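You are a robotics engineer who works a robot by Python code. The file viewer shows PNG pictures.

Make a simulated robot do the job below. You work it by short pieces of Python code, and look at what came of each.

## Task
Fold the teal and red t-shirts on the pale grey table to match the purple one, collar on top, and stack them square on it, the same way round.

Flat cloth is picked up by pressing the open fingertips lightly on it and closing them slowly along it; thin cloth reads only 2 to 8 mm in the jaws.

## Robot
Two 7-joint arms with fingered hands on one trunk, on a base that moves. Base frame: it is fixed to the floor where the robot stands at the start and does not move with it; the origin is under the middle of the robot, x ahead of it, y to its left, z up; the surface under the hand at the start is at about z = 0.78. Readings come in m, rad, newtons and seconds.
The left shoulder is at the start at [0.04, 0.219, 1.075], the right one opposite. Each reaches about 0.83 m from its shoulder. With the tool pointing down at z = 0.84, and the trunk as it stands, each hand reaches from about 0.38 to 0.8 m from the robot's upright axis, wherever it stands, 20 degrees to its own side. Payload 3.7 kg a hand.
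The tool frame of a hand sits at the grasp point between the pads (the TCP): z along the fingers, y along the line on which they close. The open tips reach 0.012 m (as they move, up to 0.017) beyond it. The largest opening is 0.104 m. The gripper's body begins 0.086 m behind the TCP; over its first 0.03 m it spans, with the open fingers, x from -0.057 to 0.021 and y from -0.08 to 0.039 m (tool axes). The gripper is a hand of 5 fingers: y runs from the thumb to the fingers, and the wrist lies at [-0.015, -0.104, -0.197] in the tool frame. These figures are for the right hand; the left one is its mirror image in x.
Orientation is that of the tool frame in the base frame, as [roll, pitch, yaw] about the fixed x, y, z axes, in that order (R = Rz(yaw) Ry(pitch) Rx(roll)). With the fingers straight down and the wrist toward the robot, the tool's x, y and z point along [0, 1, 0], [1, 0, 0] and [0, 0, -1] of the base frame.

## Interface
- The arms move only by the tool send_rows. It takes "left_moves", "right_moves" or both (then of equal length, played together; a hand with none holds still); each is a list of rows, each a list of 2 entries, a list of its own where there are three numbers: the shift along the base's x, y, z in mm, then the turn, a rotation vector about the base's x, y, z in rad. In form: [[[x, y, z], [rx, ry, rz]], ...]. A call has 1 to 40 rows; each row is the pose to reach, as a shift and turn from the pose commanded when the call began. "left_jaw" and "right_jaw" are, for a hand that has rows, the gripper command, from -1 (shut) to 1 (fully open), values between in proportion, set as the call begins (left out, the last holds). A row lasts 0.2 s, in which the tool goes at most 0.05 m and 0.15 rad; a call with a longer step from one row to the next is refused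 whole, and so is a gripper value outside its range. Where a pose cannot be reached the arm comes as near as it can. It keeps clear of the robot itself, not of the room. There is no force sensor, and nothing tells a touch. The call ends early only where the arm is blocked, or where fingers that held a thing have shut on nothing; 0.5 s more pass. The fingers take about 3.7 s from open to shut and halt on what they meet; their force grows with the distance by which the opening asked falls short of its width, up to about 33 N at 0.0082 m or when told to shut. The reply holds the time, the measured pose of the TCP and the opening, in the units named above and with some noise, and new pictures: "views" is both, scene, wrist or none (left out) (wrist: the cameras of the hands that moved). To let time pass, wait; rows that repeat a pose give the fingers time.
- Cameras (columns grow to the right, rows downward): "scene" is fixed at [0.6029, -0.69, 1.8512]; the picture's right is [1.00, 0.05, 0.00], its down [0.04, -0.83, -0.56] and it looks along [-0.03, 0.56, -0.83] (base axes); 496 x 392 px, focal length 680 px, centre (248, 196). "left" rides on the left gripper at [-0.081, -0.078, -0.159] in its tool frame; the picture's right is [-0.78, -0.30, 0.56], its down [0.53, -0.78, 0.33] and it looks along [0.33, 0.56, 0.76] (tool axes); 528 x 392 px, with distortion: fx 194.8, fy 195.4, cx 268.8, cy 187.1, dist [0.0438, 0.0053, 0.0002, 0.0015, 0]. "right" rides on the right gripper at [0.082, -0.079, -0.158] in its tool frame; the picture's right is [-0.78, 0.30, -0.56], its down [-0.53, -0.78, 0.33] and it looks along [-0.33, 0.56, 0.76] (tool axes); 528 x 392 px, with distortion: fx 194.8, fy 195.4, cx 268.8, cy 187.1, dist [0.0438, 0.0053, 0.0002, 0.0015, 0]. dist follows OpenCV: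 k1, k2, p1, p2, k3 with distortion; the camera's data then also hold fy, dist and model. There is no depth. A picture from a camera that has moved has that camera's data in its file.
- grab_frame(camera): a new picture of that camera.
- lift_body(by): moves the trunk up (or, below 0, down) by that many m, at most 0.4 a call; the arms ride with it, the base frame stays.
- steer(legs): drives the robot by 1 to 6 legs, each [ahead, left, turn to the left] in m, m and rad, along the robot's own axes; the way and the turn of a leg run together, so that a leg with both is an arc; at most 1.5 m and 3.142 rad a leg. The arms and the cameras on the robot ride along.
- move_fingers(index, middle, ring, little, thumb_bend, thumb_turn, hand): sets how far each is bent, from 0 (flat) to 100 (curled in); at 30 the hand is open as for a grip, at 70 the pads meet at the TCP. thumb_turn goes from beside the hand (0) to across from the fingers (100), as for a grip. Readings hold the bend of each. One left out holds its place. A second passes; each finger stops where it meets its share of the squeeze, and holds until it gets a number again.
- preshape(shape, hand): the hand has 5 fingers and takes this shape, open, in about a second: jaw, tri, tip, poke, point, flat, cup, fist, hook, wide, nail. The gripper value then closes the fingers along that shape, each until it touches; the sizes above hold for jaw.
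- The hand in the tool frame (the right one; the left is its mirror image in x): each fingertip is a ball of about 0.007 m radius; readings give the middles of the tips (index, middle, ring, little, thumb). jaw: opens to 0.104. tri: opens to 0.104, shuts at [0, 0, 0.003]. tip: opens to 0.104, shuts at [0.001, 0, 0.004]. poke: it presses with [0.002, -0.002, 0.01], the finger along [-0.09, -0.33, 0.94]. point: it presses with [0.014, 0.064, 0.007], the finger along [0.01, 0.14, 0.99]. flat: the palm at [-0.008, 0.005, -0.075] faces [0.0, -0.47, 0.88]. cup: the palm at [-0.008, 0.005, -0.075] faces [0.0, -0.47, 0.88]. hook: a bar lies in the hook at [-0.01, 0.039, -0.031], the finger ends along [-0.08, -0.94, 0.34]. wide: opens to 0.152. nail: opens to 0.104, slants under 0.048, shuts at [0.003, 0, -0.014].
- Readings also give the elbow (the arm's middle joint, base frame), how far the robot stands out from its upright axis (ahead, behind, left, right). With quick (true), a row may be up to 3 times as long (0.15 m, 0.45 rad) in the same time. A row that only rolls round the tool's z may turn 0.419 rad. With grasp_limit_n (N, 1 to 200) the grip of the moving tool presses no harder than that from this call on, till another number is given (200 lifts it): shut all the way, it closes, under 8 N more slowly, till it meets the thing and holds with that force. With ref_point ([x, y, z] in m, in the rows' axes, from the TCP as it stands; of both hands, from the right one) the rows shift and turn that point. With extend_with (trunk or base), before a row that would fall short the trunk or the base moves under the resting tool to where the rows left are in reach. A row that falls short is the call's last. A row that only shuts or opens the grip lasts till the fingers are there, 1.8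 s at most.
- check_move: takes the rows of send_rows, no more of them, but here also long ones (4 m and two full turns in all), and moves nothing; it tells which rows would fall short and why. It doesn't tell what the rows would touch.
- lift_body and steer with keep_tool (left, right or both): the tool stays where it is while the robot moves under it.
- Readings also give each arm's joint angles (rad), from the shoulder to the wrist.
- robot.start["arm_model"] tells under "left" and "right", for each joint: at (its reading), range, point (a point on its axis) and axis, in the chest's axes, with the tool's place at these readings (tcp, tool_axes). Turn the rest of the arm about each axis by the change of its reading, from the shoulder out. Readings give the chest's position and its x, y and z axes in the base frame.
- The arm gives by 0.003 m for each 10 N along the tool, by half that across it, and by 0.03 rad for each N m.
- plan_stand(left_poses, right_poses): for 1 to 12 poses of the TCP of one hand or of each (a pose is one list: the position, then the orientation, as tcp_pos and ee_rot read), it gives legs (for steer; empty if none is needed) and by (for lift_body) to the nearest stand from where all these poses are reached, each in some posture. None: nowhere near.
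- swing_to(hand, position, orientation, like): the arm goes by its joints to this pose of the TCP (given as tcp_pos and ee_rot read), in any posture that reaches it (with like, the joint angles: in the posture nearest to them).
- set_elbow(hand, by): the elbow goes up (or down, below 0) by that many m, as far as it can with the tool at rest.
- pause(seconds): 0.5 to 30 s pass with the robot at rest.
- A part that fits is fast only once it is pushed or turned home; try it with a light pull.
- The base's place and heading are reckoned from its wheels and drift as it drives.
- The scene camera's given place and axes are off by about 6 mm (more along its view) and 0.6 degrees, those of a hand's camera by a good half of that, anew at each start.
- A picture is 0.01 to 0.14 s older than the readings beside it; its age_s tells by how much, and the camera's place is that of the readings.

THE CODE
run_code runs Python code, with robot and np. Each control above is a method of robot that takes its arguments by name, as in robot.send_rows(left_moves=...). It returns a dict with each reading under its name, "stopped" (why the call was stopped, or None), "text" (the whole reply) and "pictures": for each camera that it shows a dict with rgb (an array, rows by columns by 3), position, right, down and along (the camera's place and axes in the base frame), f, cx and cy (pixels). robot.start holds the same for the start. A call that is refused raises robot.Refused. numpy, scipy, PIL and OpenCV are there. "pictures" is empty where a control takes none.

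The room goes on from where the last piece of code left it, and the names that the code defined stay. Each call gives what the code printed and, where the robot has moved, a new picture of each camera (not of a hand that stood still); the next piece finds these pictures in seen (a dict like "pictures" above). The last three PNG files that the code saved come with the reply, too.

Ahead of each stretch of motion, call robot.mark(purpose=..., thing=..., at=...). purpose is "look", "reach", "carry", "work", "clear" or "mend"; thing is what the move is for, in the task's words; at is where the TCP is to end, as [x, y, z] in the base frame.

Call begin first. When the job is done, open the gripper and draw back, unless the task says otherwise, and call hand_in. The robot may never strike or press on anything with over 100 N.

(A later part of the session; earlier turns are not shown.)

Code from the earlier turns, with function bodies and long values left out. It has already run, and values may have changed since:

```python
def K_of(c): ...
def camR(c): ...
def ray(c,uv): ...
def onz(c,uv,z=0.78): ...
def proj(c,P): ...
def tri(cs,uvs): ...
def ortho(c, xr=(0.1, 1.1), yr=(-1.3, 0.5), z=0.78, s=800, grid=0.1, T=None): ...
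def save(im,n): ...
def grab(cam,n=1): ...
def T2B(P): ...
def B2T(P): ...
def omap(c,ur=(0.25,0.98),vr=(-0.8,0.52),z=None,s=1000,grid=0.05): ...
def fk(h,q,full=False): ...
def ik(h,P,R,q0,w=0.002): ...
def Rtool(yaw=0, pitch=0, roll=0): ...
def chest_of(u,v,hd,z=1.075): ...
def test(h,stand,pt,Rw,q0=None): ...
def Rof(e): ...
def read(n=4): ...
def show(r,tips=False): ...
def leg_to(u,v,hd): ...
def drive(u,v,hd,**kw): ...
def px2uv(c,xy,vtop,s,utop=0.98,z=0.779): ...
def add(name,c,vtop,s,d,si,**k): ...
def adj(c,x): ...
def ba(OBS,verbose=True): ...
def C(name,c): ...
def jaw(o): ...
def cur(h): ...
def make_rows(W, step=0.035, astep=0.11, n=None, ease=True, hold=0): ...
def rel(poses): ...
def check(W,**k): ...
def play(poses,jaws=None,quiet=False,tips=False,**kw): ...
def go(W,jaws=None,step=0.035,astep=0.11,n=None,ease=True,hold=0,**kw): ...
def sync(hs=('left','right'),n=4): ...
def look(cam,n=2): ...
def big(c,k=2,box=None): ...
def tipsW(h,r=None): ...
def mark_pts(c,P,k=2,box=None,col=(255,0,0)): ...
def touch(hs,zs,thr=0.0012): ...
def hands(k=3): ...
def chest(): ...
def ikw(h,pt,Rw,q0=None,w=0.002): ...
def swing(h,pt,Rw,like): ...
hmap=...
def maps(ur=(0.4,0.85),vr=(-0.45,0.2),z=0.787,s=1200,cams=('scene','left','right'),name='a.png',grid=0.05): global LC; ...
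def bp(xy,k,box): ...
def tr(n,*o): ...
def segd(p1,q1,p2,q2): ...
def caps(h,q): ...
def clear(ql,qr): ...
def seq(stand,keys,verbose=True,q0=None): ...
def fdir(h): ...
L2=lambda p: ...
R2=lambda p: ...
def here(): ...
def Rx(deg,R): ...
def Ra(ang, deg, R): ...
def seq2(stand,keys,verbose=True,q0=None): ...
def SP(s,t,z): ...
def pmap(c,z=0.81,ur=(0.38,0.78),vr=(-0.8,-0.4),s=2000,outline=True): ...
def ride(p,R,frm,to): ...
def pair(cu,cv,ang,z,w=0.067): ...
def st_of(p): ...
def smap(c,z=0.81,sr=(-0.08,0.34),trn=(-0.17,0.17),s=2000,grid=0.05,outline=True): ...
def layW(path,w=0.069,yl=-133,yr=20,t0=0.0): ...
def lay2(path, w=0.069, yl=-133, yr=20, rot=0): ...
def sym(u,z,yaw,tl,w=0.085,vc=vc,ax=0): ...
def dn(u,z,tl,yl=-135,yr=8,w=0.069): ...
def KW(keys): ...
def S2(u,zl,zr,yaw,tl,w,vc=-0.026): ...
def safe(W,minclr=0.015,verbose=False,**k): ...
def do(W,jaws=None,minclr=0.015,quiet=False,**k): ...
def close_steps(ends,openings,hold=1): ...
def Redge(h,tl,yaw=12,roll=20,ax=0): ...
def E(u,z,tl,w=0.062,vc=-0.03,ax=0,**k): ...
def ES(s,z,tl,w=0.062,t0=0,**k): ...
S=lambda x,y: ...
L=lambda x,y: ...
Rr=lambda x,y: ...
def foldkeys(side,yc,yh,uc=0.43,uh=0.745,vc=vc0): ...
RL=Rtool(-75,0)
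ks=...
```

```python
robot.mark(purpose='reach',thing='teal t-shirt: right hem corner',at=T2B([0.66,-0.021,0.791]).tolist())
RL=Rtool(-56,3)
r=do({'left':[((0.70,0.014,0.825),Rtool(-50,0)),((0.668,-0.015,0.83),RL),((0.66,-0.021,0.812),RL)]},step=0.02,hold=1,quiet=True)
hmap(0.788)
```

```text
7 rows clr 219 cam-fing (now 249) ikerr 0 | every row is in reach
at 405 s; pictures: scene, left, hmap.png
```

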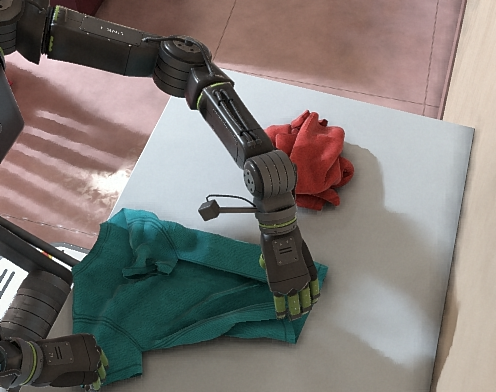

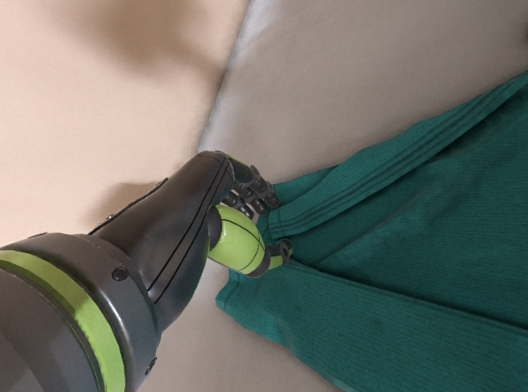

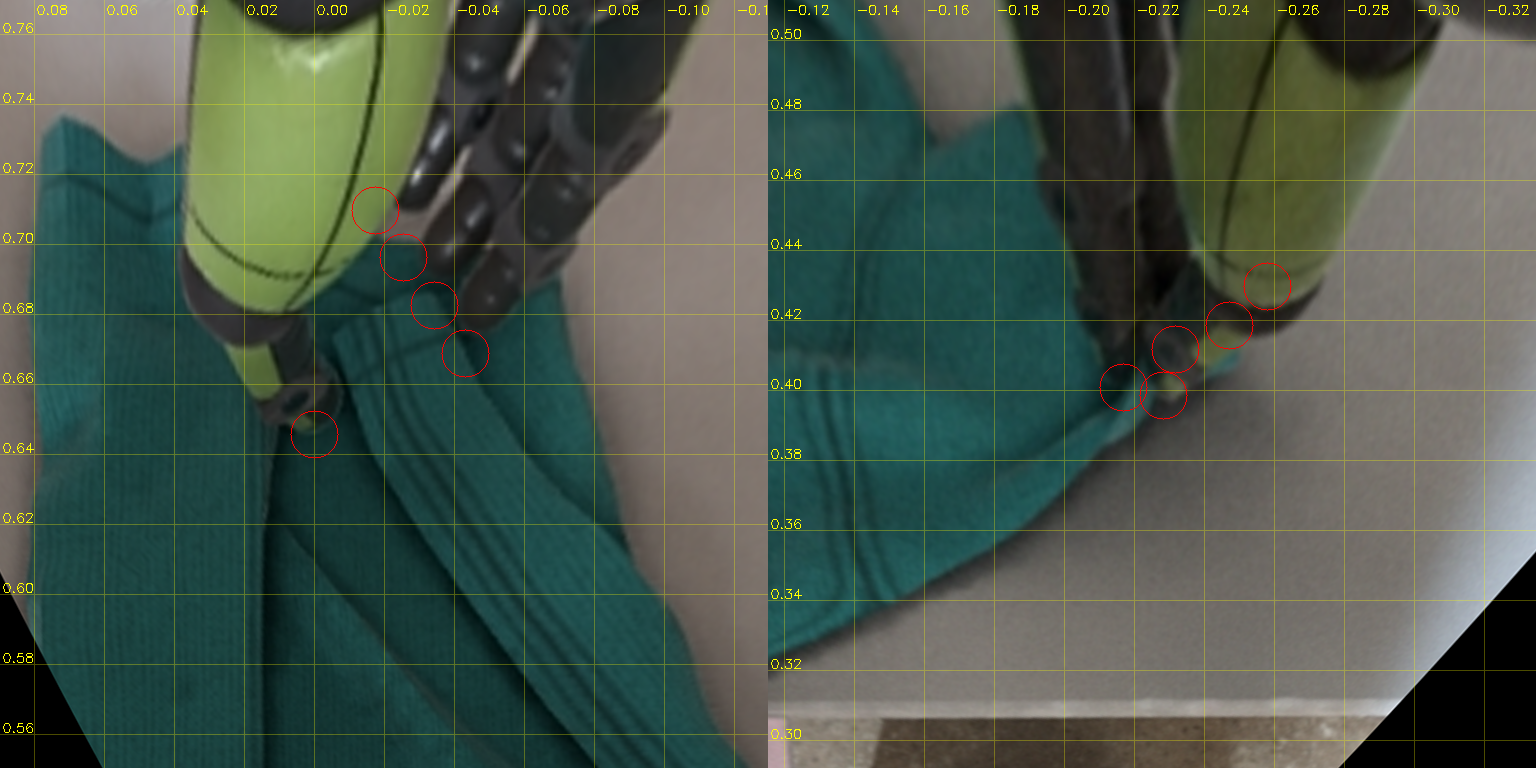

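```python
r=do({'left':[((0.653,-0.026,0.803),RL),((0.653,-0.026,0.791),RL)]},jaws={'left':0.027},n=3,hold=1)
r=close_steps({'left':((0.655,-0.028,0.791),RL)},[0.0])
r=do({'left':[((0.657,-0.034,0.817),RL)]},n=3,hold=1)
hands()
```

```text
4 rows clr 205 cam-fing (now 218) ikerr 0 | every row is in reach 
t 406.3 stopped None
  left T [ 0.6523 -0.0249  0.7923] err mm [-0.7  1.1  1.3] rot err [-0.    -0.     0.003] open 0.0264 q [ 1.19  0.31 -1.22  1.2   1.28 -0.96 -0.2 ]
  right T [ 0.4012 -0.2254  0.8001] err mm [-0.8  0.6  0.1] rot err [-0.004  0.001 -0.002] open 0.0 q [ 1.72  1.36 -2.1   2.42  0.91 -0.69  0.61]
  base T [ 0.052 -0.022] -0.2 chest z 1.0768
0 407.1 {'left': (0.0092, np.float64(1.1))} None
4 rows clr 206 cam-fing (now 204) ikerr 0 | every row is in reach 
t 408.4 stopped None
  left T [ 0.6568 -0.0338  0.8174] err mm [-0.2  0.2  0.4] rot err [0.    0.003 0.003] open 0.0 q [ 1.24  0.29 -1.2   1.18  1.29 -1.   -0.19]
  right T [ 0.4013 -0.2255  0.8   ] err mm [-0.7  0.5  0. ] rot err [-0.004  0.001 -0.002] open 0.0 q [ 1.72  1.36 -2.1   2.42  0.91 -0.69  0.61]
  base T [ 0.052 -0.022] -0.2 chest z 1.0768
at 408 s; pictures: scene, left, hands.png
```

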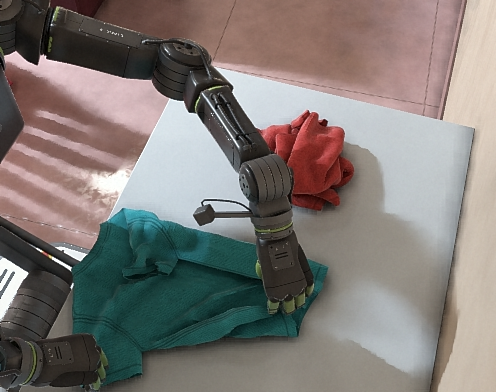

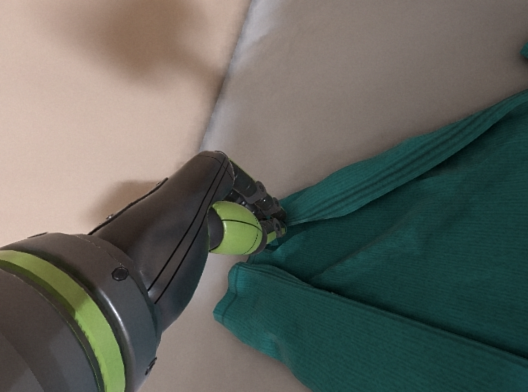

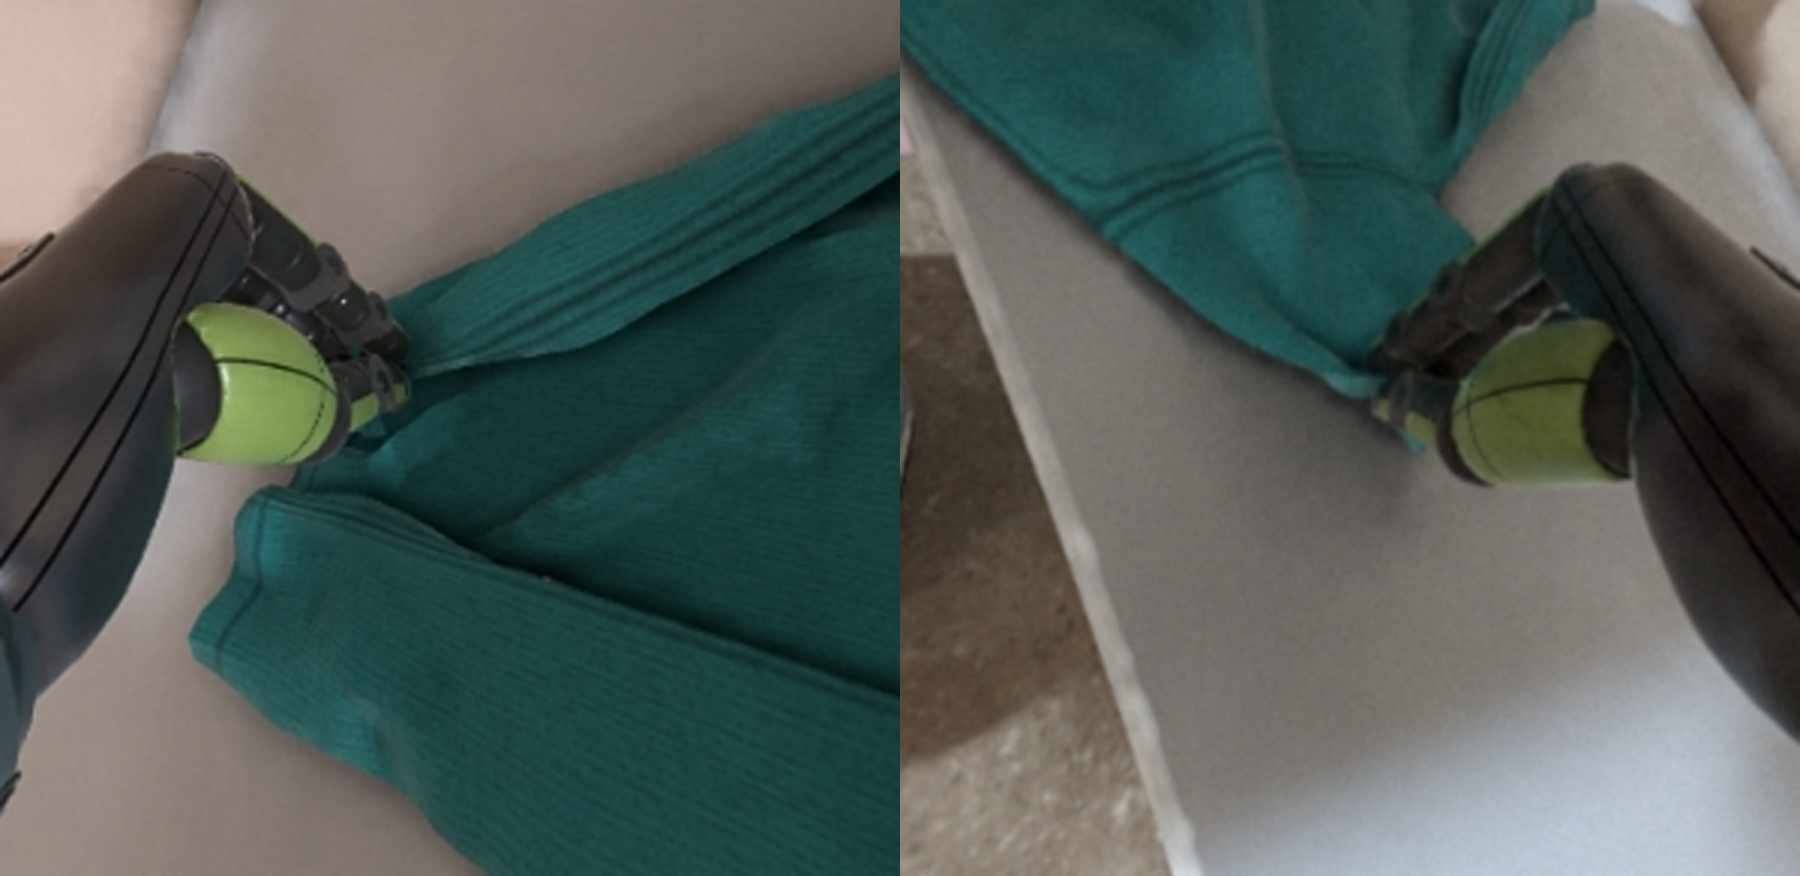

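```python
robot.mark(purpose='work',thing='teal t-shirt: straighten the right side and fold it in',at=T2B([0.688,-0.04,0.797]).tolist())
r=do({'left':[((0.672,-0.07,0.848),Rtool(-56,3)),((0.684,-0.115,0.845),Rtool(-56,3)),((0.688,-0.148,0.822),Rtool(-54,3))],
      'right':[((0.40,-0.228,0.803),Rtool(42,2)),((0.397,-0.232,0.806),Rtool(44,2)),((0.393,-0.236,0.81),Rtool(46,2))]},step=0.02,hold=1)
maps(ur=(0.25,0.8),vr=(-0.28,0.25),z=0.785,s=1300,name='a.png')
```

```text
10 rows clr 149 cam-fing (now 209) ikerr 0 | every row is in reach 
t 410.8 stopped None
  left T [ 0.6876 -0.1479  0.822 ] err mm [-0.4  0.1  0. ] rot err [-0.002  0.001 -0.002] open 0.0 q [ 1.4  -0.12 -1.4   0.64  1.49 -0.86 -0.26]
  right T [ 0.3925 -0.2359  0.81  ] err mm [-0.5  0.1  0. ] rot err [ 0.     0.002 -0.002] open 0.0 q [ 1.78  1.44 -2.11  2.41  1.15 -0.67  0.3 ]
  base T [ 0.052 -0.022] -0.2 chest z 1.0758
at 411 s; pictures: scene, right, left, a.png
```

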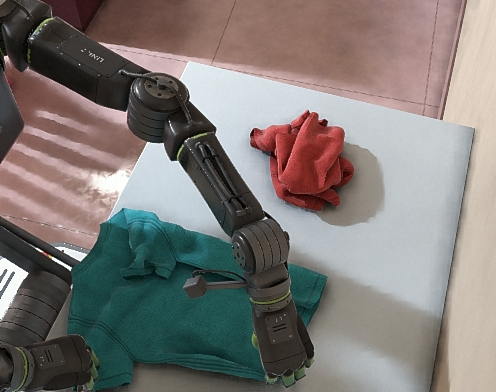

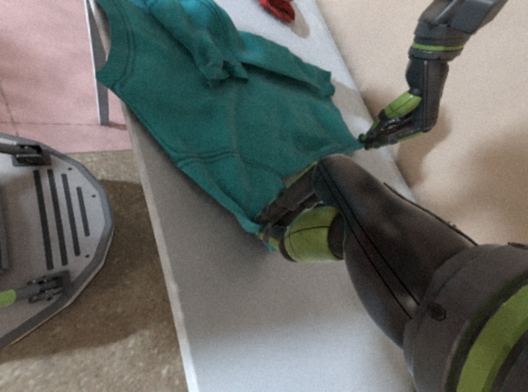

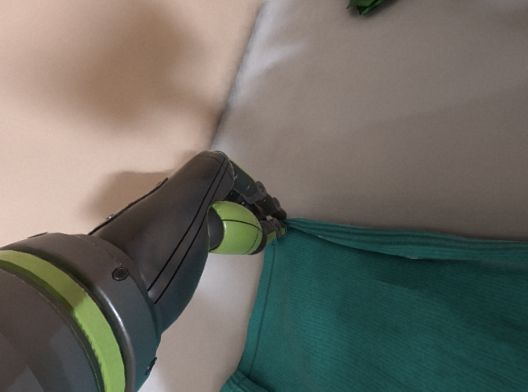

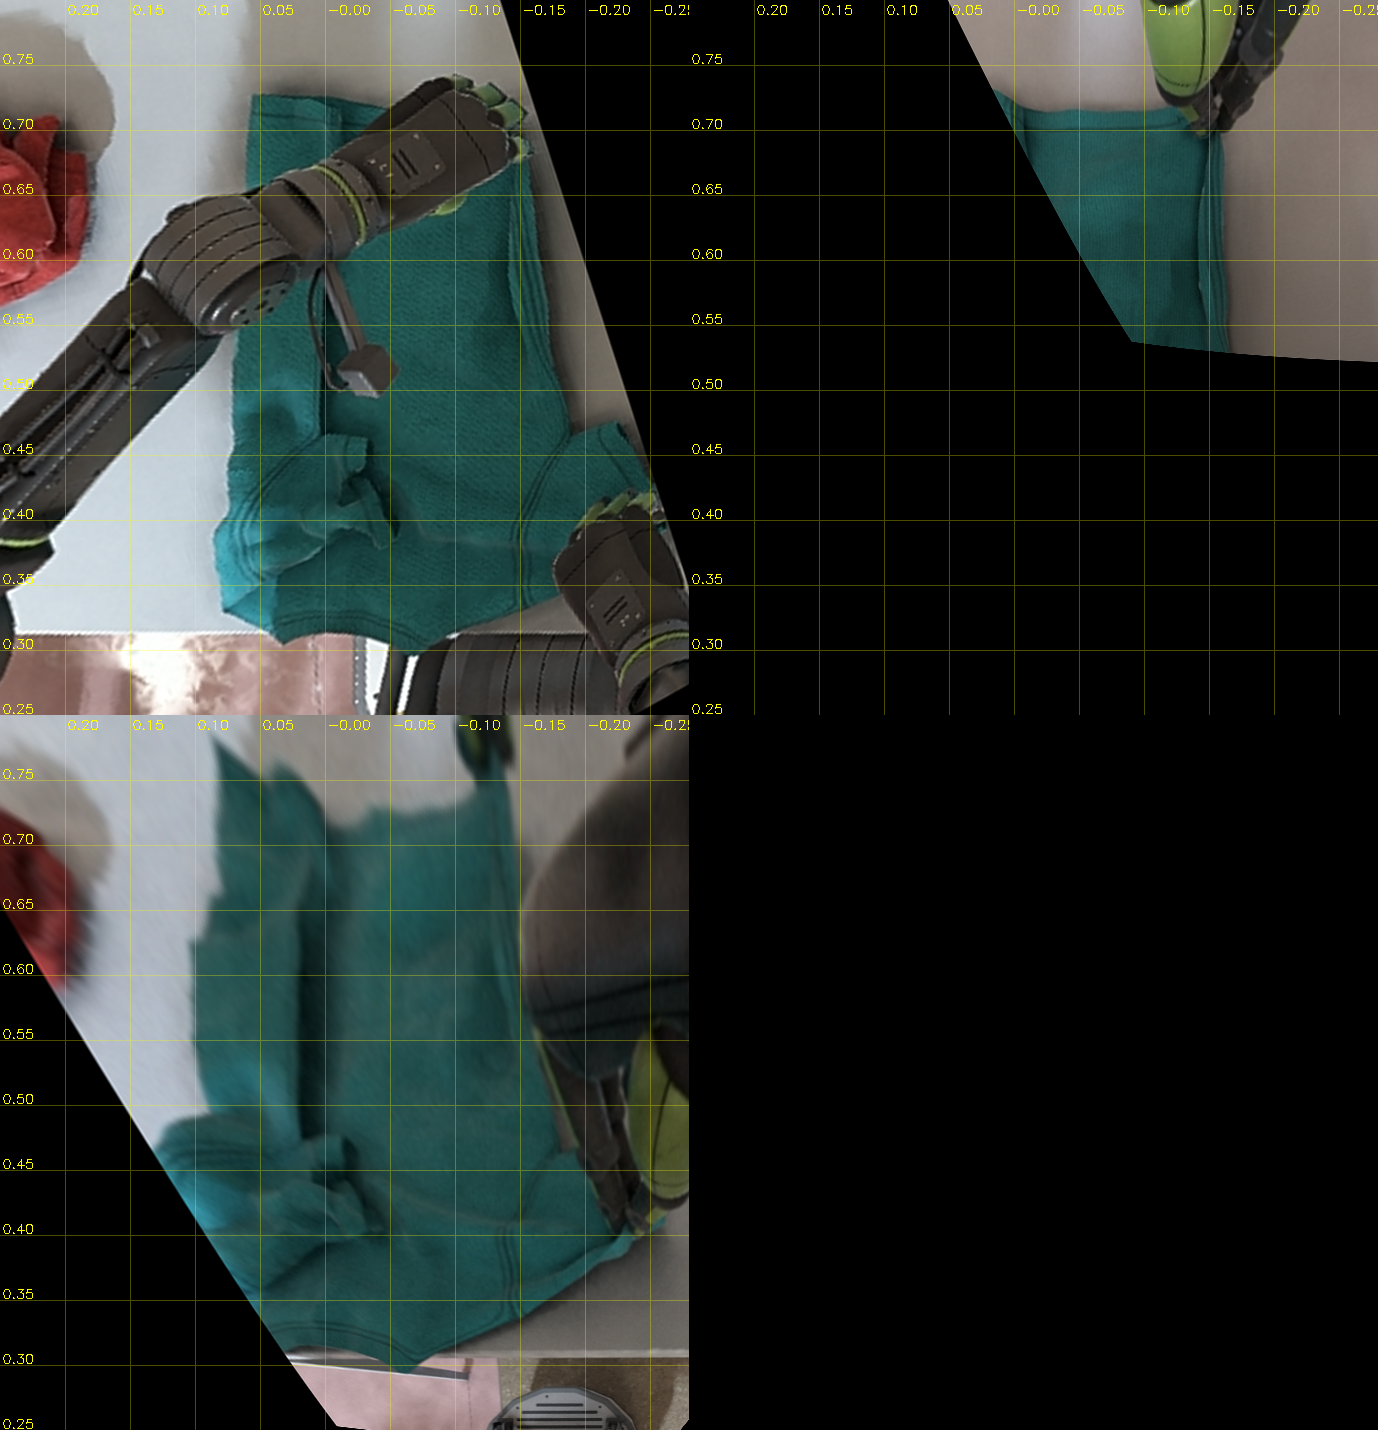

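```python
for y in [80,100,120,135]:
    ks=[[((0.69,-0.13,0.835),Rtool(-56,3)),((0.39,-0.20,0.865),Rtool(46+0.2*(y-46),2))],
        [((0.69,-0.11,0.842),Rtool(-56,3)),((0.388,-0.11,0.90),Rtool(46+0.5*(y-46),2))],
        [((0.69,-0.085,0.828),Rtool(-56,3)),((0.385,-0.02,0.865),Rtool(46+0.8*(y-46),2))],
        [((0.69,-0.068,0.80),Rtool(-56,3)),((0.385,0.025,0.81),Rtool(y,2))]]
    print(y); print(seq2(here(),ks,True)[:3])
```

```text
80
 l e=0 q=[ 1.4 -0.1 -1.4  0.6  1.5 -0.9 -0.4] el=[0.4  0.15 1.03] r e=0 q=[ 1.9  1.3 -2.   2.4  1.4 -0.8  0.2] el=[ 0.18 -0.54  1.1 ] clr=127 cam-fing
 l e=0 q=[ 1.4 -0.  -1.4  0.7  1.5 -0.9 -0.3] el=[0.4  0.17 1.03] r e=0 q=[ 1.9  1.  -1.9  2.4  1.5 -0.8  0.4] el=[ 0.27 -0.49  1.14] clr=96 cam-fing
 l e=0 q=[ 1.4  0.1 -1.4  0.8  1.5 -0.9 -0.3] el=[0.4  0.2  1.02] r e=0 q=[ 1.8  0.6 -1.9  2.3  1.3 -0.7  0.5] el=[ 0.35 -0.42  1.13] clr=99 fore-fing
 l e=0 q=[ 1.3  0.1 -1.4  0.8  1.5 -0.9 -0.4] el=[0.4  0.21 1.01] r e=0 q=[ 1.7  0.5 -1.9  2.1  1.2 -0.6  0.4] el=[ 0.38 -0.37  1.09] clr=94 fore-palm
(np.float64(0.0), np.float64(0.094), np.float64(1.008))
100
 l e=0 q=[ 1.4 -0.1 -1.4  0.6  1.5 -0.9 -0.4] el=[0.4  0.15 1.03] r e=0 q=[ 1.9  1.3 -2.   2.4  1.5 -0.8  0.1] el=[ 0.18 -0.54  1.1 ] clr=127 cam-fing
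 l e=0 q=[ 1.4 -0.  -1.4  0.7  1.5 -0.9 -0.3] el=[0.4  0.17 1.03] r e=0 q=[ 1.9  1.  -1.9  2.3  1.7 -0.7  0. ] el=[ 0.27 -0.49  1.13] clr=97 cam-fing
 l e=0 q=[ 1.4  0.1 -1.4  0.8  1.5 -0.9 -0.3] el=[0.4  0.2  1.02] r e=0 q=[ 1.8  0.6 -1.9  2.1  1.7 -0.7 -0.1] el=[ 0.35 -0.41  1.12] clr=92 cam-palm
 l e=0 q=[ 1.3  0.1 -1.4  0.8  1.5 -0.9 -0.4] el=[0.4  0.21 1.01] r e=0 q=[ 1.6  0.5 -1.9  2.   1.7 -0.7 -0.4] el=[ 0.38 -0.36  1.08] clr=78 cam-palm
(np.float64(0.0), np.float64(0.078), np.float64(1.008))
120
 l e=0 q=[ 1.4 -0.1 -1.4  0.6  1.5 -0.9 -0.4] el=[0.4  0.15 1.03] r e=0 q=[ 1.9  1.3 -2.   2.4  1.6 -0.8 -0. ] el=[ 0.18 -0.54  1.1 ] clr=126 cam-fing
 l e=0 q=[ 1.4 -0.  -1.4  0.7  1.5 -0.9 -0.3] el=[0.4  0.17 1.03] r e=0 q=[ 1.9  1.  -1.8  2.2  1.9 -0.8 -0.3] el=[ 0.28 -0.49  1.13] clr=95 cam-palm
 l e=0 q=[ 1.4  0.1 -1.4  0.8  1.5 -0.9 -0.3] el=[0.4  0.2  1.02] r e=0 q=[ 1.7  0.6 -1.8  2.   2.  -0.8 -0.6] el=[ 0.36 -0.41  1.1 ] clr=78 cam-palm
 l e=0 q=[ 1.3  0.1 -1.4  0.8  1.5 -0.9 -0.4] el=[0.4  0.21 1.01] r e=0 q=[ 1.5  0.4 -1.7  1.8  2.  -0.9 -0.9] el=[ 0.39 -0.34  1.06] clr=42 cam-fore
(np.float64(0.0), np.float64(0.042), np.float64(1.008))
135
 l e=0 q=[ 1.4 -0.1 -1.4  0.6  1.5 -0.9 -0.4] el=[0.4  0.15 1.03] r e=0 q=[ 1.9  1.3 -2.   2.3  1.6 -0.8 -0.1] el=[ 0.18 -0.54  1.1 ] clr=126 cam-fing
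 l e=0 q=[ 1.4 -0.  -1.4  0.7  1.5 -0.9 -0.3] el=[0.4  0.17 1.03] r e=0 q=[ 1.8  1.  -1.8  2.2  2.  -0.8 -0.5] el=[ 0.28 -0.49  1.12] clr=93 cam-palm
 l e=0 q=[ 1.4  0.1 -1.4  0.8  1.5 -0.9 -0.3] el=[0.4  0.2  1.02] r e=0 q=[ 1.6  0.6 -1.7  1.9  2.1 -1.  -0.9] el=[ 0.37 -0.39  1.09] clr=63 cam-palm
 l e=0 q=[ 1.3  0.1 -1.4  0.8  1.5 -0.9 -0.4] el=[0.4  0.21 1.01] r e=0 q=[ 1.5  0.3 -1.7  1.7  2.1 -1.1 -1.2] el=[ 0.4  -0.32  1.05] clr=20 cam-fore
(np.float64(0.0), np.float64(0.02), np.float64(1.008))
at 411 s; pictures: none, as the robot has not moved
```

```python
RL=Rtool(-56,3)
W={'left':[((0.69,-0.135,0.832),RL),((0.69,-0.11,0.84),RL),((0.69,-0.085,0.826),RL),((0.69,-0.068,0.803),RL)],
   'right':[((0.39,-0.195,0.865),Rtool(60,2)),((0.388,-0.11,0.90),Rtool(82,2)),((0.385,-0.025,0.865),Rtool(103,2)),((0.385,0.018,0.818),Rtool(115,2))]}
r=do(W,step=0.027,hold=1)
maps(ur=(0.25,0.8),vr=(-0.28,0.25),z=0.787,s=1300,name='a.png')
```

```text
16 rows clr 54 cam-fore (now 149) ikerr 0 | every row is in reach 
t 414.4 stopped None
  left T [ 0.6899 -0.0669  0.8033] err mm [-0.1  1.1  0.3] rot err [-0.     0.003  0.003] open 0.0 q [ 1.36  0.12 -1.42  0.87  1.53 -0.86 -0.32]
  right T [0.3844 0.0192 0.8179] err mm [-0.6  1.2 -0.1] rot err [ 0.006  0.001 -0.003] open 0.0 q [ 1.6   0.44 -1.82  1.89  2.   -0.79 -0.8 ]
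  base T [ 0.052 -0.022] -0.2 chest z 1.076
at 415 s; pictures: scene, right, left, a.png
```

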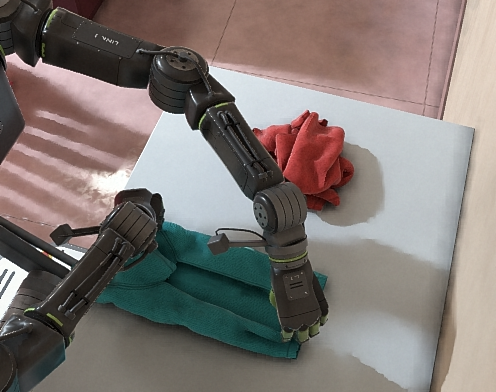

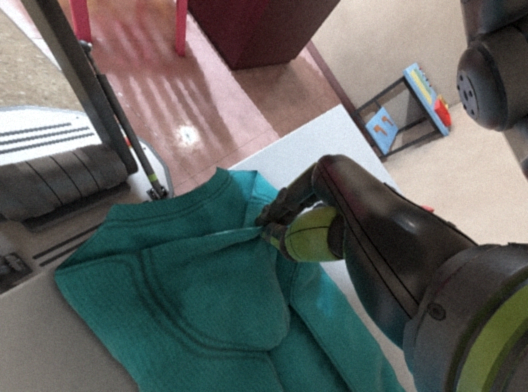

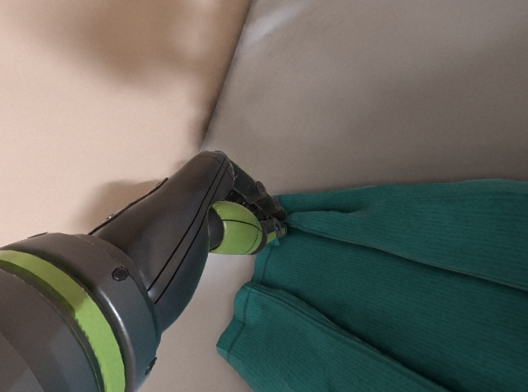

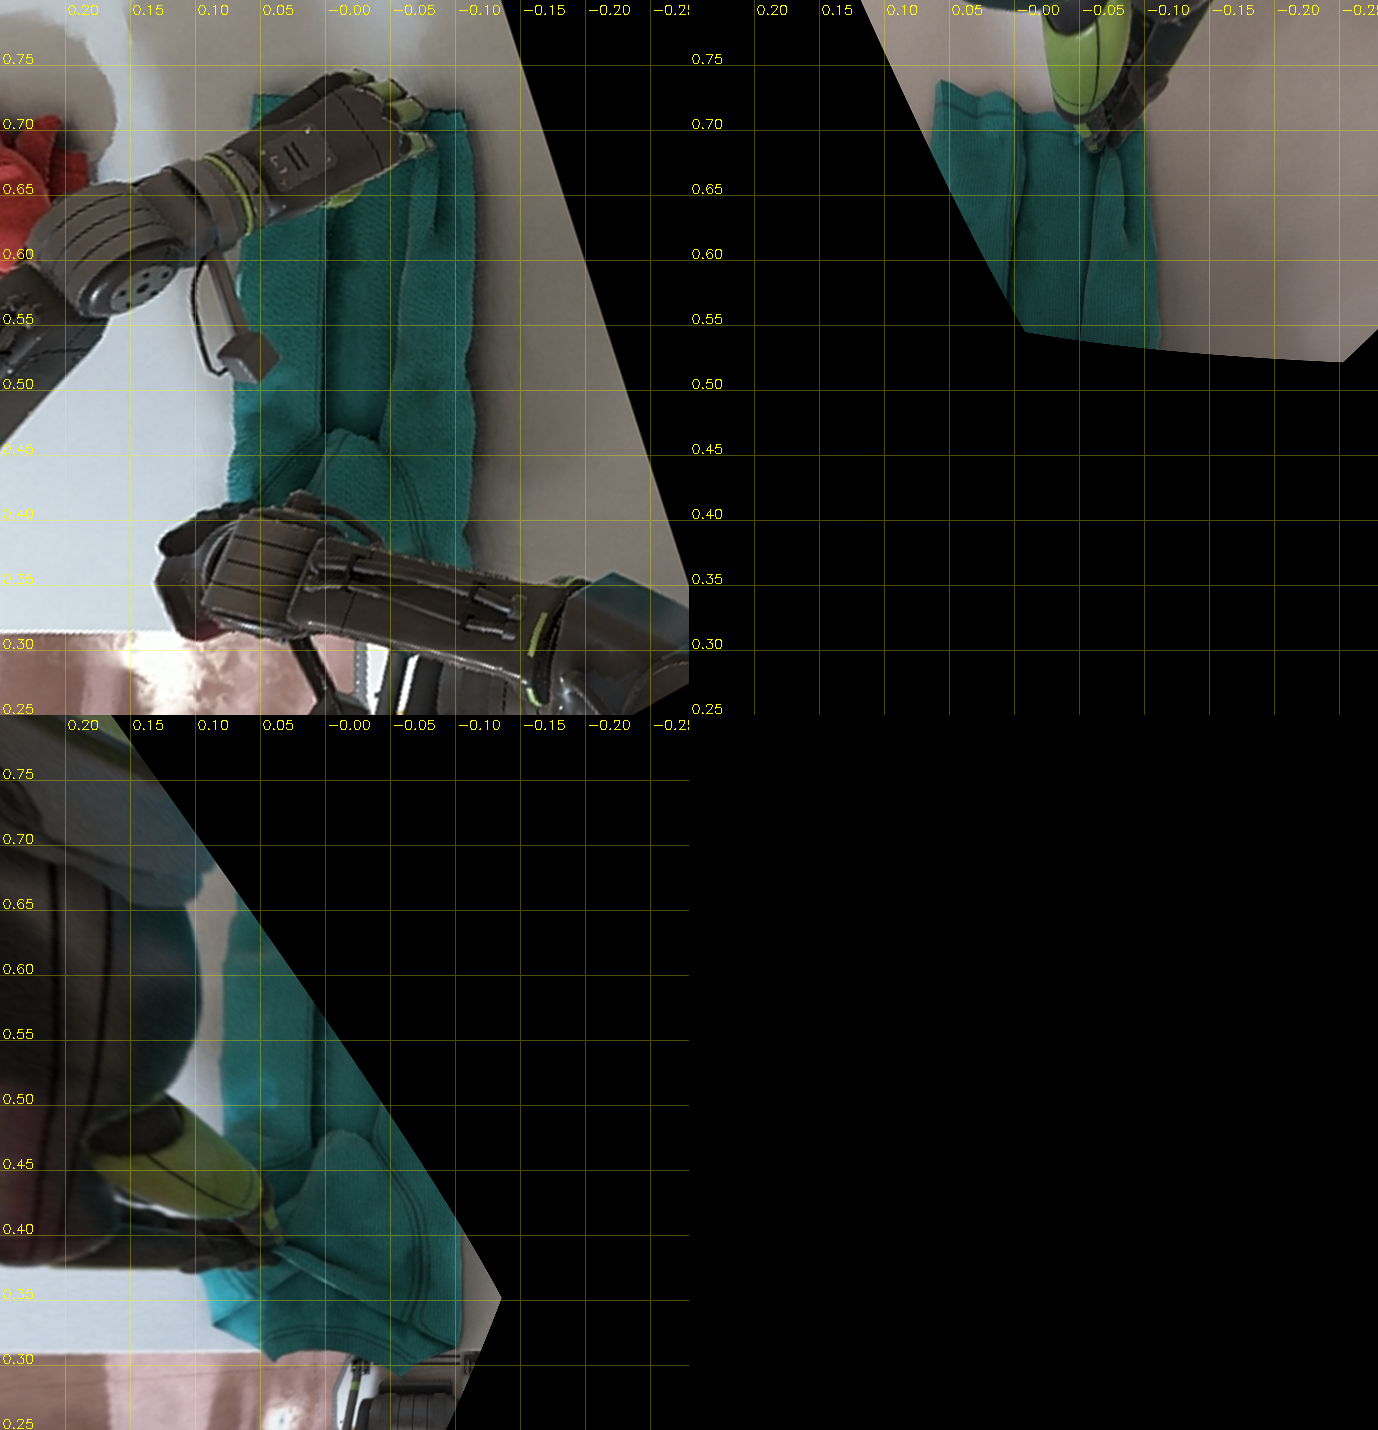

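```python
Rr_=Rtool(115,2)
r=do({'left':[((0.69,-0.056,0.7955),RL)],'right':[((0.385,0.034,0.80),Rr_)]},n=3,quiet=True)
r=close_steps({'left':((0.69,-0.052,0.7955),RL),'right':((0.385,0.036,0.80),Rr_)},[0.032])
robot.mark(purpose='clear',thing='teal t-shirt',at=T2B([0.69,0.06,0.86]).tolist())
W={'left':[((0.69,-0.035,0.80),RL),((0.69,-0.02,0.835),RL),((0.685,0.03,0.865),Rtool(-62,3)),((0.68,0.06,0.87),Rtool(-68,3))],
   'right':[((0.383,0.04,0.812),Rr_),((0.39,0.035,0.85),Rtool(110,2)),((0.47,-0.07,0.885),Rtool(80,2)),((0.56,-0.14,0.885),Rtool(62,2))]}
r=do(W,step=0.035,hold=1)
maps(ur=(0.25,0.8),vr=(-0.28,0.25),z=0.787,s=1300,name='a.png')
```

```text
3 rows clr 50 cam-fore (now 55) ikerr 0 | every row is in reach 
0 417.4 {'left': (0.031, np.float64(1.0)), 'right': (0.0277, np.float64(0.5))} None
14 rows clr 56 cam-fore (now 51) ikerr 0 | every row is in reach 
t 421.1 stopped None
  left T [0.6797 0.06   0.8704] err mm [-0.3 -0.   0.4] rot err [-0.002 -0.003  0.004] open 0.0307 q [ 1.4   0.42 -1.26  1.01  1.74 -1.13 -0.7 ]
  right T [ 0.5596 -0.1396  0.8851] err mm [-0.4  0.4  0.1] rot err [ 0.     0.003 -0.   ] open 0.0314 q [ 1.84  0.8  -1.93  1.74  1.92 -0.72 -0.3 ]
  base T [ 0.052 -0.022] -0.2 chest z 1.0775
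at 421 s; pictures: scene, right, left, a.png
```

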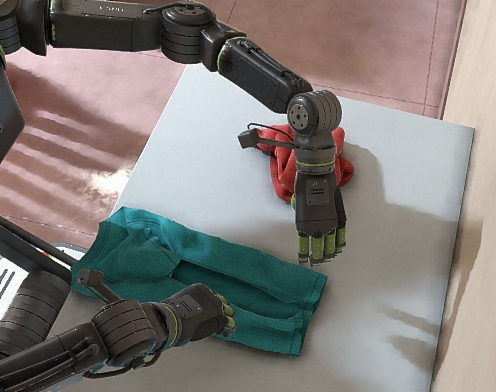

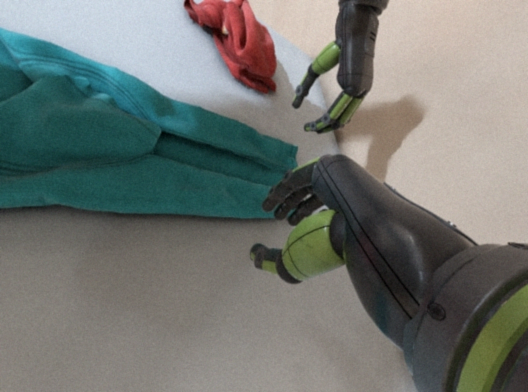

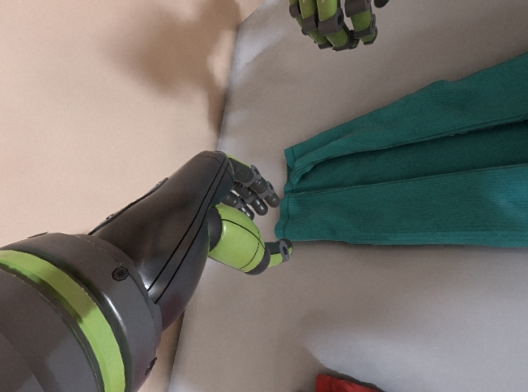

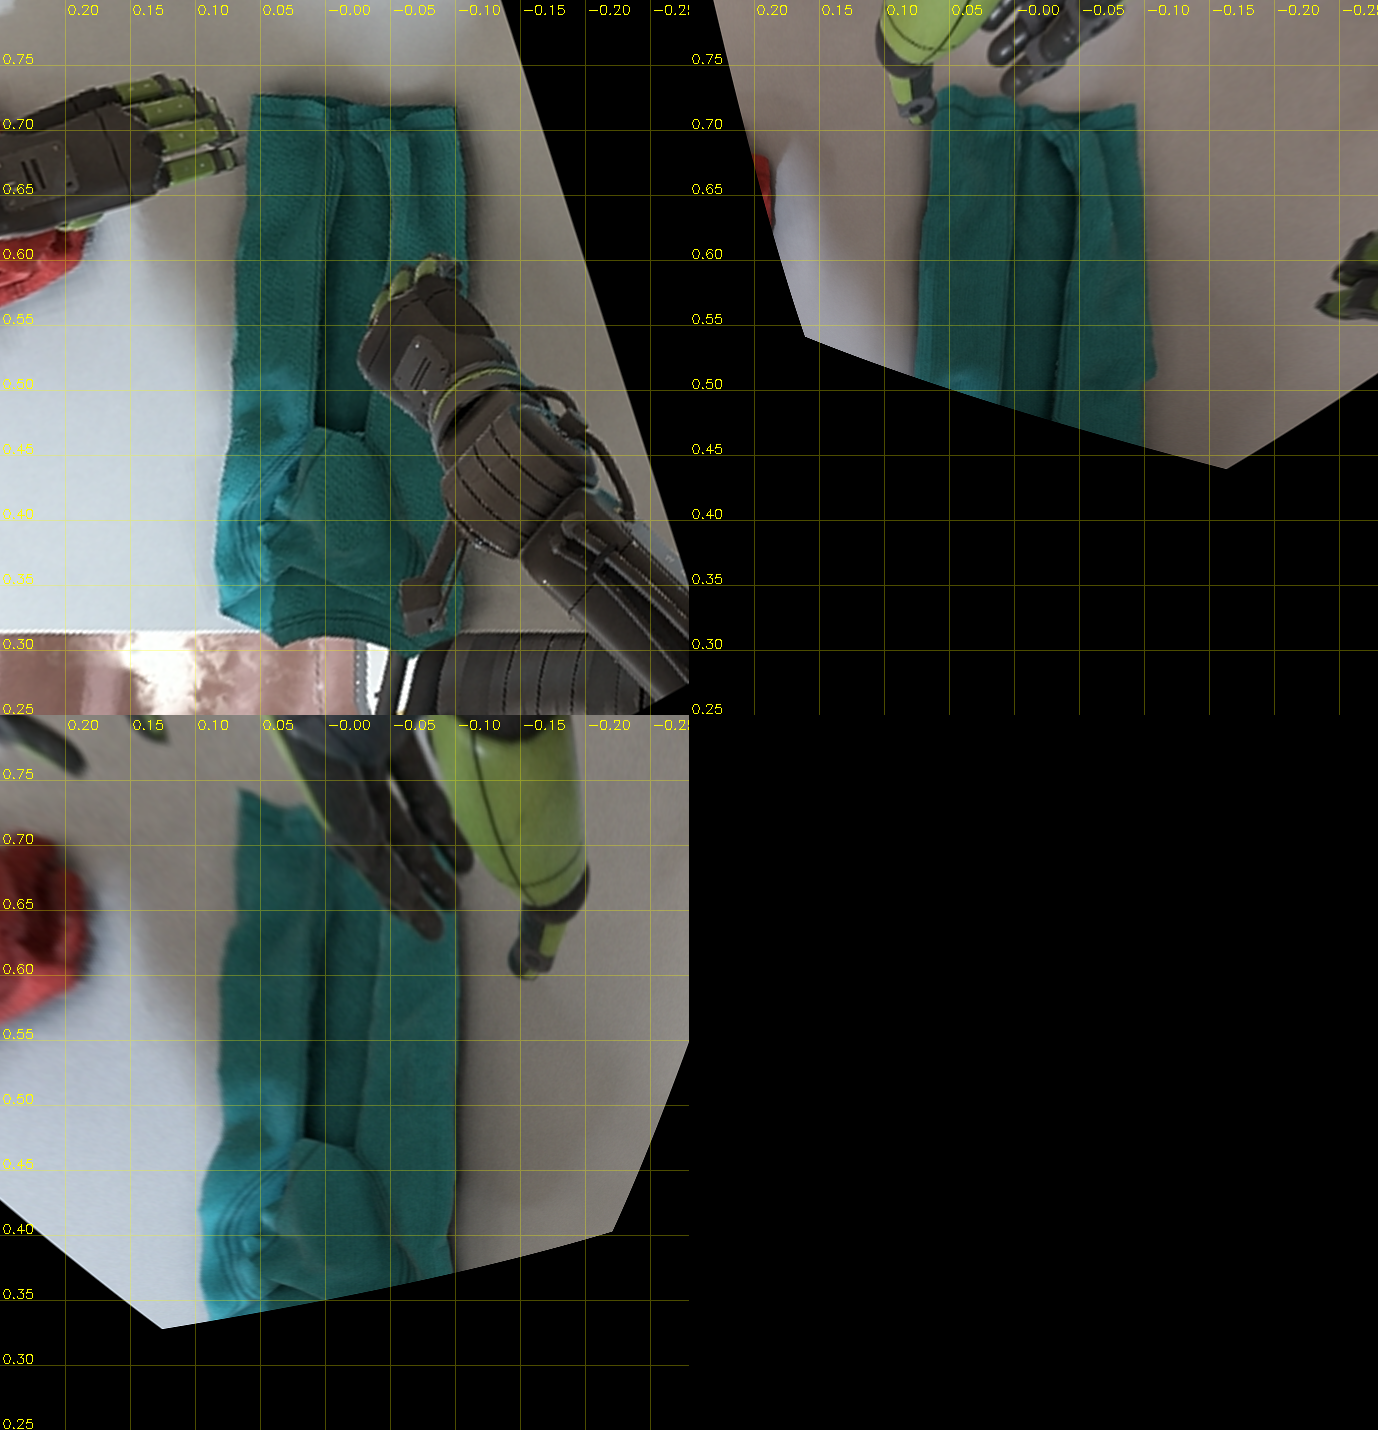

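```python
vcs=-0.021
for yaw in [70,80,90]:
    k1=[sym(0.69,0.789,yaw,-8,0.076,vcs),sym(0.63,0.87,yaw,10,0.076,vcs),sym(0.55,0.94,yaw,35,0.076,vcs)]
    a=seq2(here(),k1,yaw==80); 
    for ub in [-0.15,-0.22]:
        k2=[sym(0.55,0.94,yaw,35,0.076,vcs),sym(0.48,0.93,yaw,55,0.076,vcs),sym(0.42,0.88,yaw,70,0.076,vcs),sym(0.375,0.835,yaw,82,0.076,vcs)]
        b=seq2((ub,-0.022,0,1.077),k2,yaw==80,a[3])
        print(yaw,ub,a[:3],b[:3])
```

```text
70 -0.15 (np.float64(0.0023), np.float64(0.056), np.float64(0.995)) (np.float64(0.0001), np.float64(0.056), np.float64(0.793))
70 -0.22 (np.float64(0.0023), np.float64(0.056), np.float64(0.995)) (np.float64(0.0003), np.float64(0.056), np.float64(0.805))
 l e=13 q=[ 1.4  0.  -1.2  0.1  1.8 -1.4 -1.3] el=[0.4  0.18 1.03] r e=14 q=[ 1.4  0.  -1.6  0.1  2.2 -1.3 -1.3] el=[ 0.4  -0.22  1.03] clr=51 fing-fing
 l e=0 q=[ 1.3  0.5 -1.2  1.3  1.6 -1.1 -0.8] el=[0.37 0.34 1.01] r e=0 q=[ 1.6  0.6 -1.7  1.3  2.  -0.9 -0.8] el=[ 0.37 -0.39  1.08] clr=49 fing-fing
 l e=0 q=[ 1.2  0.8 -1.1  2.1  1.1 -1.  -0.4] el=[0.31 0.41 1.01] r e=0 q=[ 1.6  0.9 -1.5  2.1  1.2 -0.8 -0.2] el=[ 0.31 -0.47  1.08] clr=49 fing-fing
 l e=0 q=[ 1.3  0.4 -1.   1.1  1.4 -1.  -1.1] el=[0.19 0.29 1.02] r e=0 q=[ 1.5  0.4 -1.3  1.1  1.6 -0.8 -1.1] el=[ 0.18 -0.35  1.05] clr=48 fing-fing
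 l e=0 q=[ 1.   0.6 -0.9  1.7  0.9 -0.8 -0.8] el=[0.13 0.36 0.94] r e=0 q=[ 1.1  0.7 -1.1  1.7  0.9 -0.7 -0.7] el=[ 0.13 -0.42  0.98] clr=49 fing-fing
 l e=0 q=[ 0.6  0.6 -0.7  2.   0.4 -0.6 -0.8] el=[0.04 0.37 0.86] r e=0 q=[ 0.6  0.7 -0.8  2.   0.3 -0.5 -0.6] el=[ 0.05 -0.42  0.88] clr=49 fing-fing
 l e=0 q=[ 0.2  0.5 -0.6  2.   0.1 -0.3 -0.9] el=[-0.04  0.35  0.81] r e=0 q=[ 0.2  0.6 -0.7  2.  -0.  -0.3 -0.8] el=[-0.03 -0.4   0.81] clr=49 fing-fing
80 -0.15 (np.float64(0.0143), np.float64(0.049), np.float64(1.005)) (np.float64(0.0001), np.float64(0.048), np.float64(0.806))
 l e=5 q=[ 1.5 -0.  -0.8  0.2  1.5 -1.  -1.7] el=[0.14 0.18 1.09] r e=5 q=[ 1.6  0.  -1.   0.2  1.7 -0.9 -1.7] el=[ 0.14 -0.22  1.09] clr=49 fing-fing
 l e=0 q=[ 1.   0.4 -0.7  1.4  1.  -0.8 -1.2] el=[0.08 0.3  0.93] r e=0 q=[ 1.1  0.5 -0.9  1.4  1.1 -0.7 -1.1] el=[ 0.09 -0.36  0.96] clr=49 fing-fing
 l e=0 q=[ 0.6  0.4 -0.6  1.7  0.7 -0.5 -1.2] el=[0.01 0.32 0.85] r e=0 q=[ 0.7  0.5 -0.7  1.7  0.7 -0.5 -1.1] el=[ 0.01 -0.38  0.87] clr=49 fing-fing
 l e=0 q=[ 0.4  0.4 -0.6  1.7  0.6 -0.2 -1.3] el=[-0.06  0.32  0.81] r e=0 q=[ 0.4  0.5 -0.6  1.7  0.4 -0.2 -1.2] el=[-0.06 -0.37  0.82] clr=49 fing-fing
80 -0.22 (np.float64(0.0143), np.float64(0.049), np.float64(1.005)) (np.float64(0.0046), np.float64(0.049), np.float64(0.813))
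90 -0.15 (np.float64(0.0266), np.float64(0.042), np.float64(1.015)) (np.float64(0.0001), np.float64(0.042), np.float64(0.821))
90 -0.22 (np.float64(0.0266), np.float64(0.042), np.float64(1.015)) (np.float64(0.0156), np.float64(0.042), np.float64(0.827))
at 421 s; pictures: none, as the robot has not moved
```

```python
robot.mark(purpose='reach',thing='teal t-shirt: hem corners',at=T2B([0.692,0.053,0.789]).tolist())
def Rside(h,tl,yaw=70,pitch=4,ax=0):
    sg=1 if h=='left' else -1
    return Ra(ax,tl,Rtool(ax-sg*yaw,pitch))
RL=Rside('left',-4); RR=Rside('right',-4)
W={'left':[((0.69,0.058,0.85),RL),((0.692,0.054,0.815),RL)],
   'right':[((0.67,-0.105,0.86),RR),((0.688,-0.098,0.815),RR)]}
r=do(W,jaws={'left':0.038,'right':0.038},step=0.03,hold=1)
hmap(0.785)
```

```text
8 rows clr 65 fing-fing (now 150) ikerr 0 | every row is in reach 
t 423.6 stopped None
  left T [0.6913 0.0546 0.8156] err mm [-0.7  0.6  0.6] rot err [-0.003 -0.004 -0.004] open 0.0356 q [ 1.33  0.28 -1.22  0.73  1.78 -1.17 -0.92]
  right T [ 0.6877 -0.0977  0.8152] err mm [-0.3  0.3  0.2] rot err [-0.002  0.002 -0.002] open 0.0363 q [ 1.49  0.31 -1.67  0.75  2.21 -1.02 -0.97]
  base T [ 0.052 -0.022] -0.2 chest z 1.0776
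at 424 s; pictures: scene, right, left, hmap.png
```

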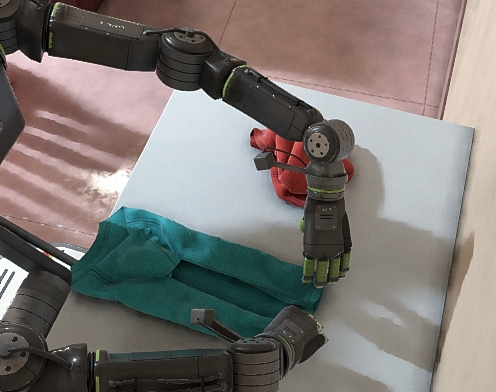

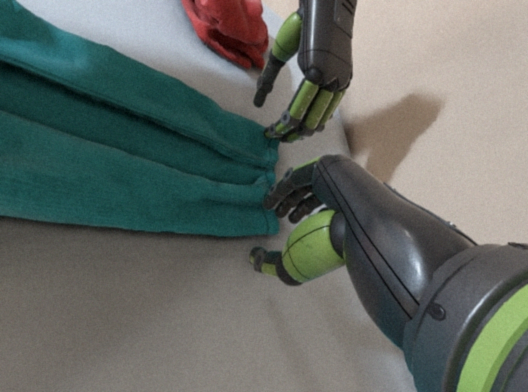

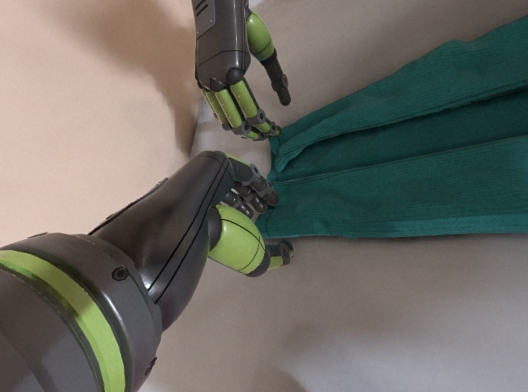

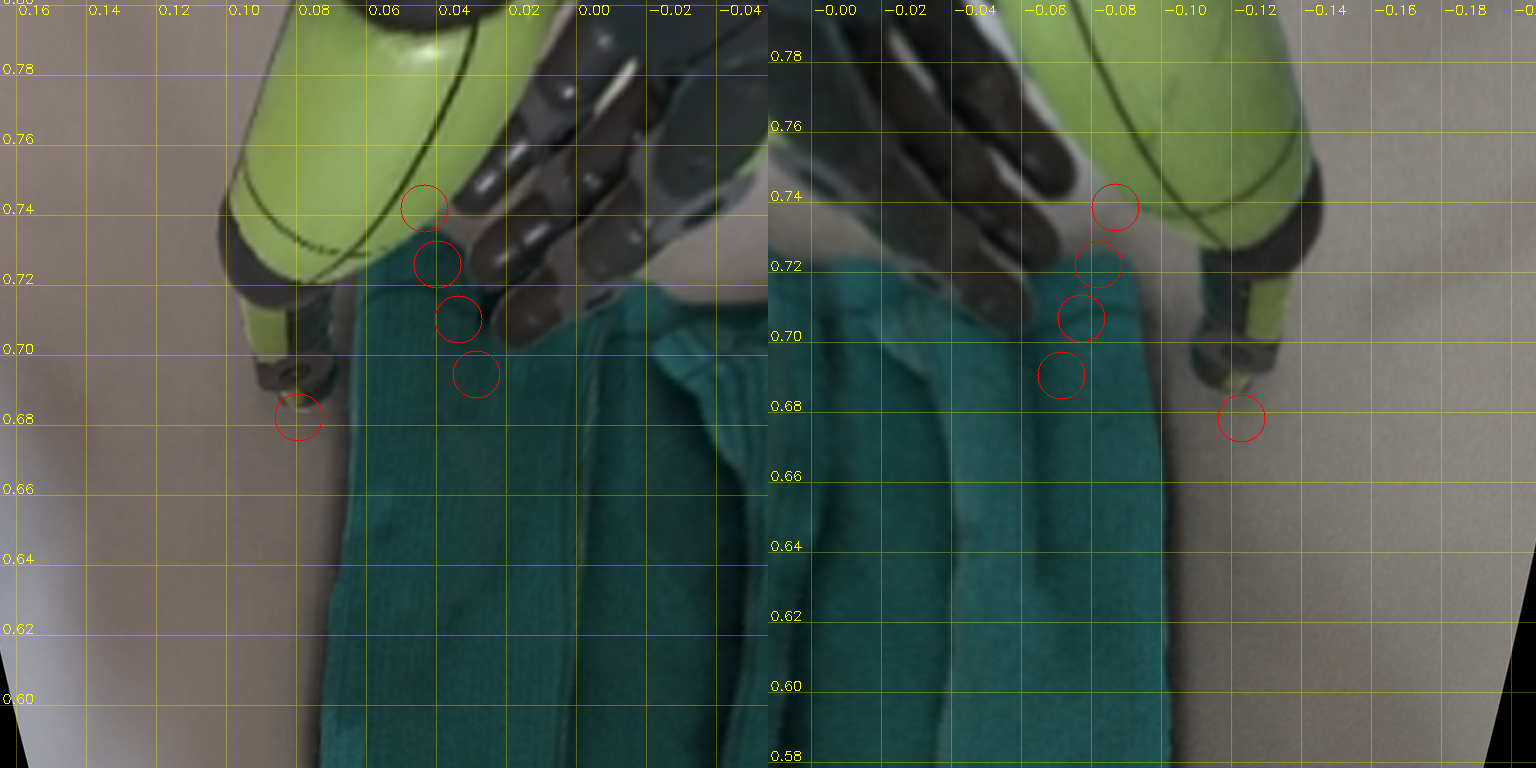

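```python
r=do({'left':[((0.695,0.052,0.7882),RL)],'right':[((0.690,-0.091,0.789),RR)]},n=3,hold=1)
r=close_steps({'left':((0.695,0.041,0.7886),RL),'right':((0.690,-0.080,0.7894),RR)},[0.022,0.008,0.0])
robot.mark(purpose='work',thing='teal t-shirt: fold the hem half onto the shoulders',at=T2B([0.37,0.04,0.83]).tolist())
r=do({'left':[((0.682,0.042,0.825),Rside('left',2))],'right':[((0.677,-0.081,0.826),Rside('right',2))]},n=4,hold=1)
hands()
```

```text
4 rows clr 56 fing-fing (now 65) ikerr 0 | every row is in reach 
t 424.8 stopped None
  left T [0.6949 0.0517 0.7904] err mm [-0.1 -0.3  2.2] rot err [-0.005 -0.007 -0.004] open 0.036 q [ 1.3   0.23 -1.2   0.63  1.78 -1.15 -0.99]
  right T [ 0.6895 -0.0902  0.7916] err mm [-0.5  0.8  2.6] rot err [ 0.002 -0.003 -0.001] open 0.037 q [ 1.44  0.27 -1.65  0.69  2.2  -1.   -1.01]
  base T [ 0.052 -0.022] -0.2 chest z 1.0777
0 425.6 {'left': (0.0261, np.float64(2.4)), 'right': (0.0264, np.float64(2.8))} None
1 426.6 {'left': (0.0102, np.float64(1.4)), 'right': (0.0122, np.float64(1.8))} None
2 427.6 {'left': (0.0059, np.float64(1.9)), 'right': (0.0063, np.float64(2.4))} None
5 rows clr 35 fing-fing (now 34) ikerr 0 | every row is in reach 
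t 429.1 stopped None
  left T [0.6817 0.0423 0.8258] err mm [-0.3  0.3  0.8] rot err [-0.003  0.004  0.   ] open 0.005 q [ 1.32  0.38 -1.27  0.99  1.74 -1.03 -0.79]
  right T [ 0.6757 -0.0807  0.8264] err mm [-1.3  0.3  0.4] rot err [ 0.003  0.004 -0.   ] open 0.0043 q [ 1.54  0.41 -1.73  1.03  2.15 -0.83 -0.86]
  base T [ 0.052 -0.022] -0.2 chest z 1.0772
at 429 s; pictures: scene, right, left, hands.png
```

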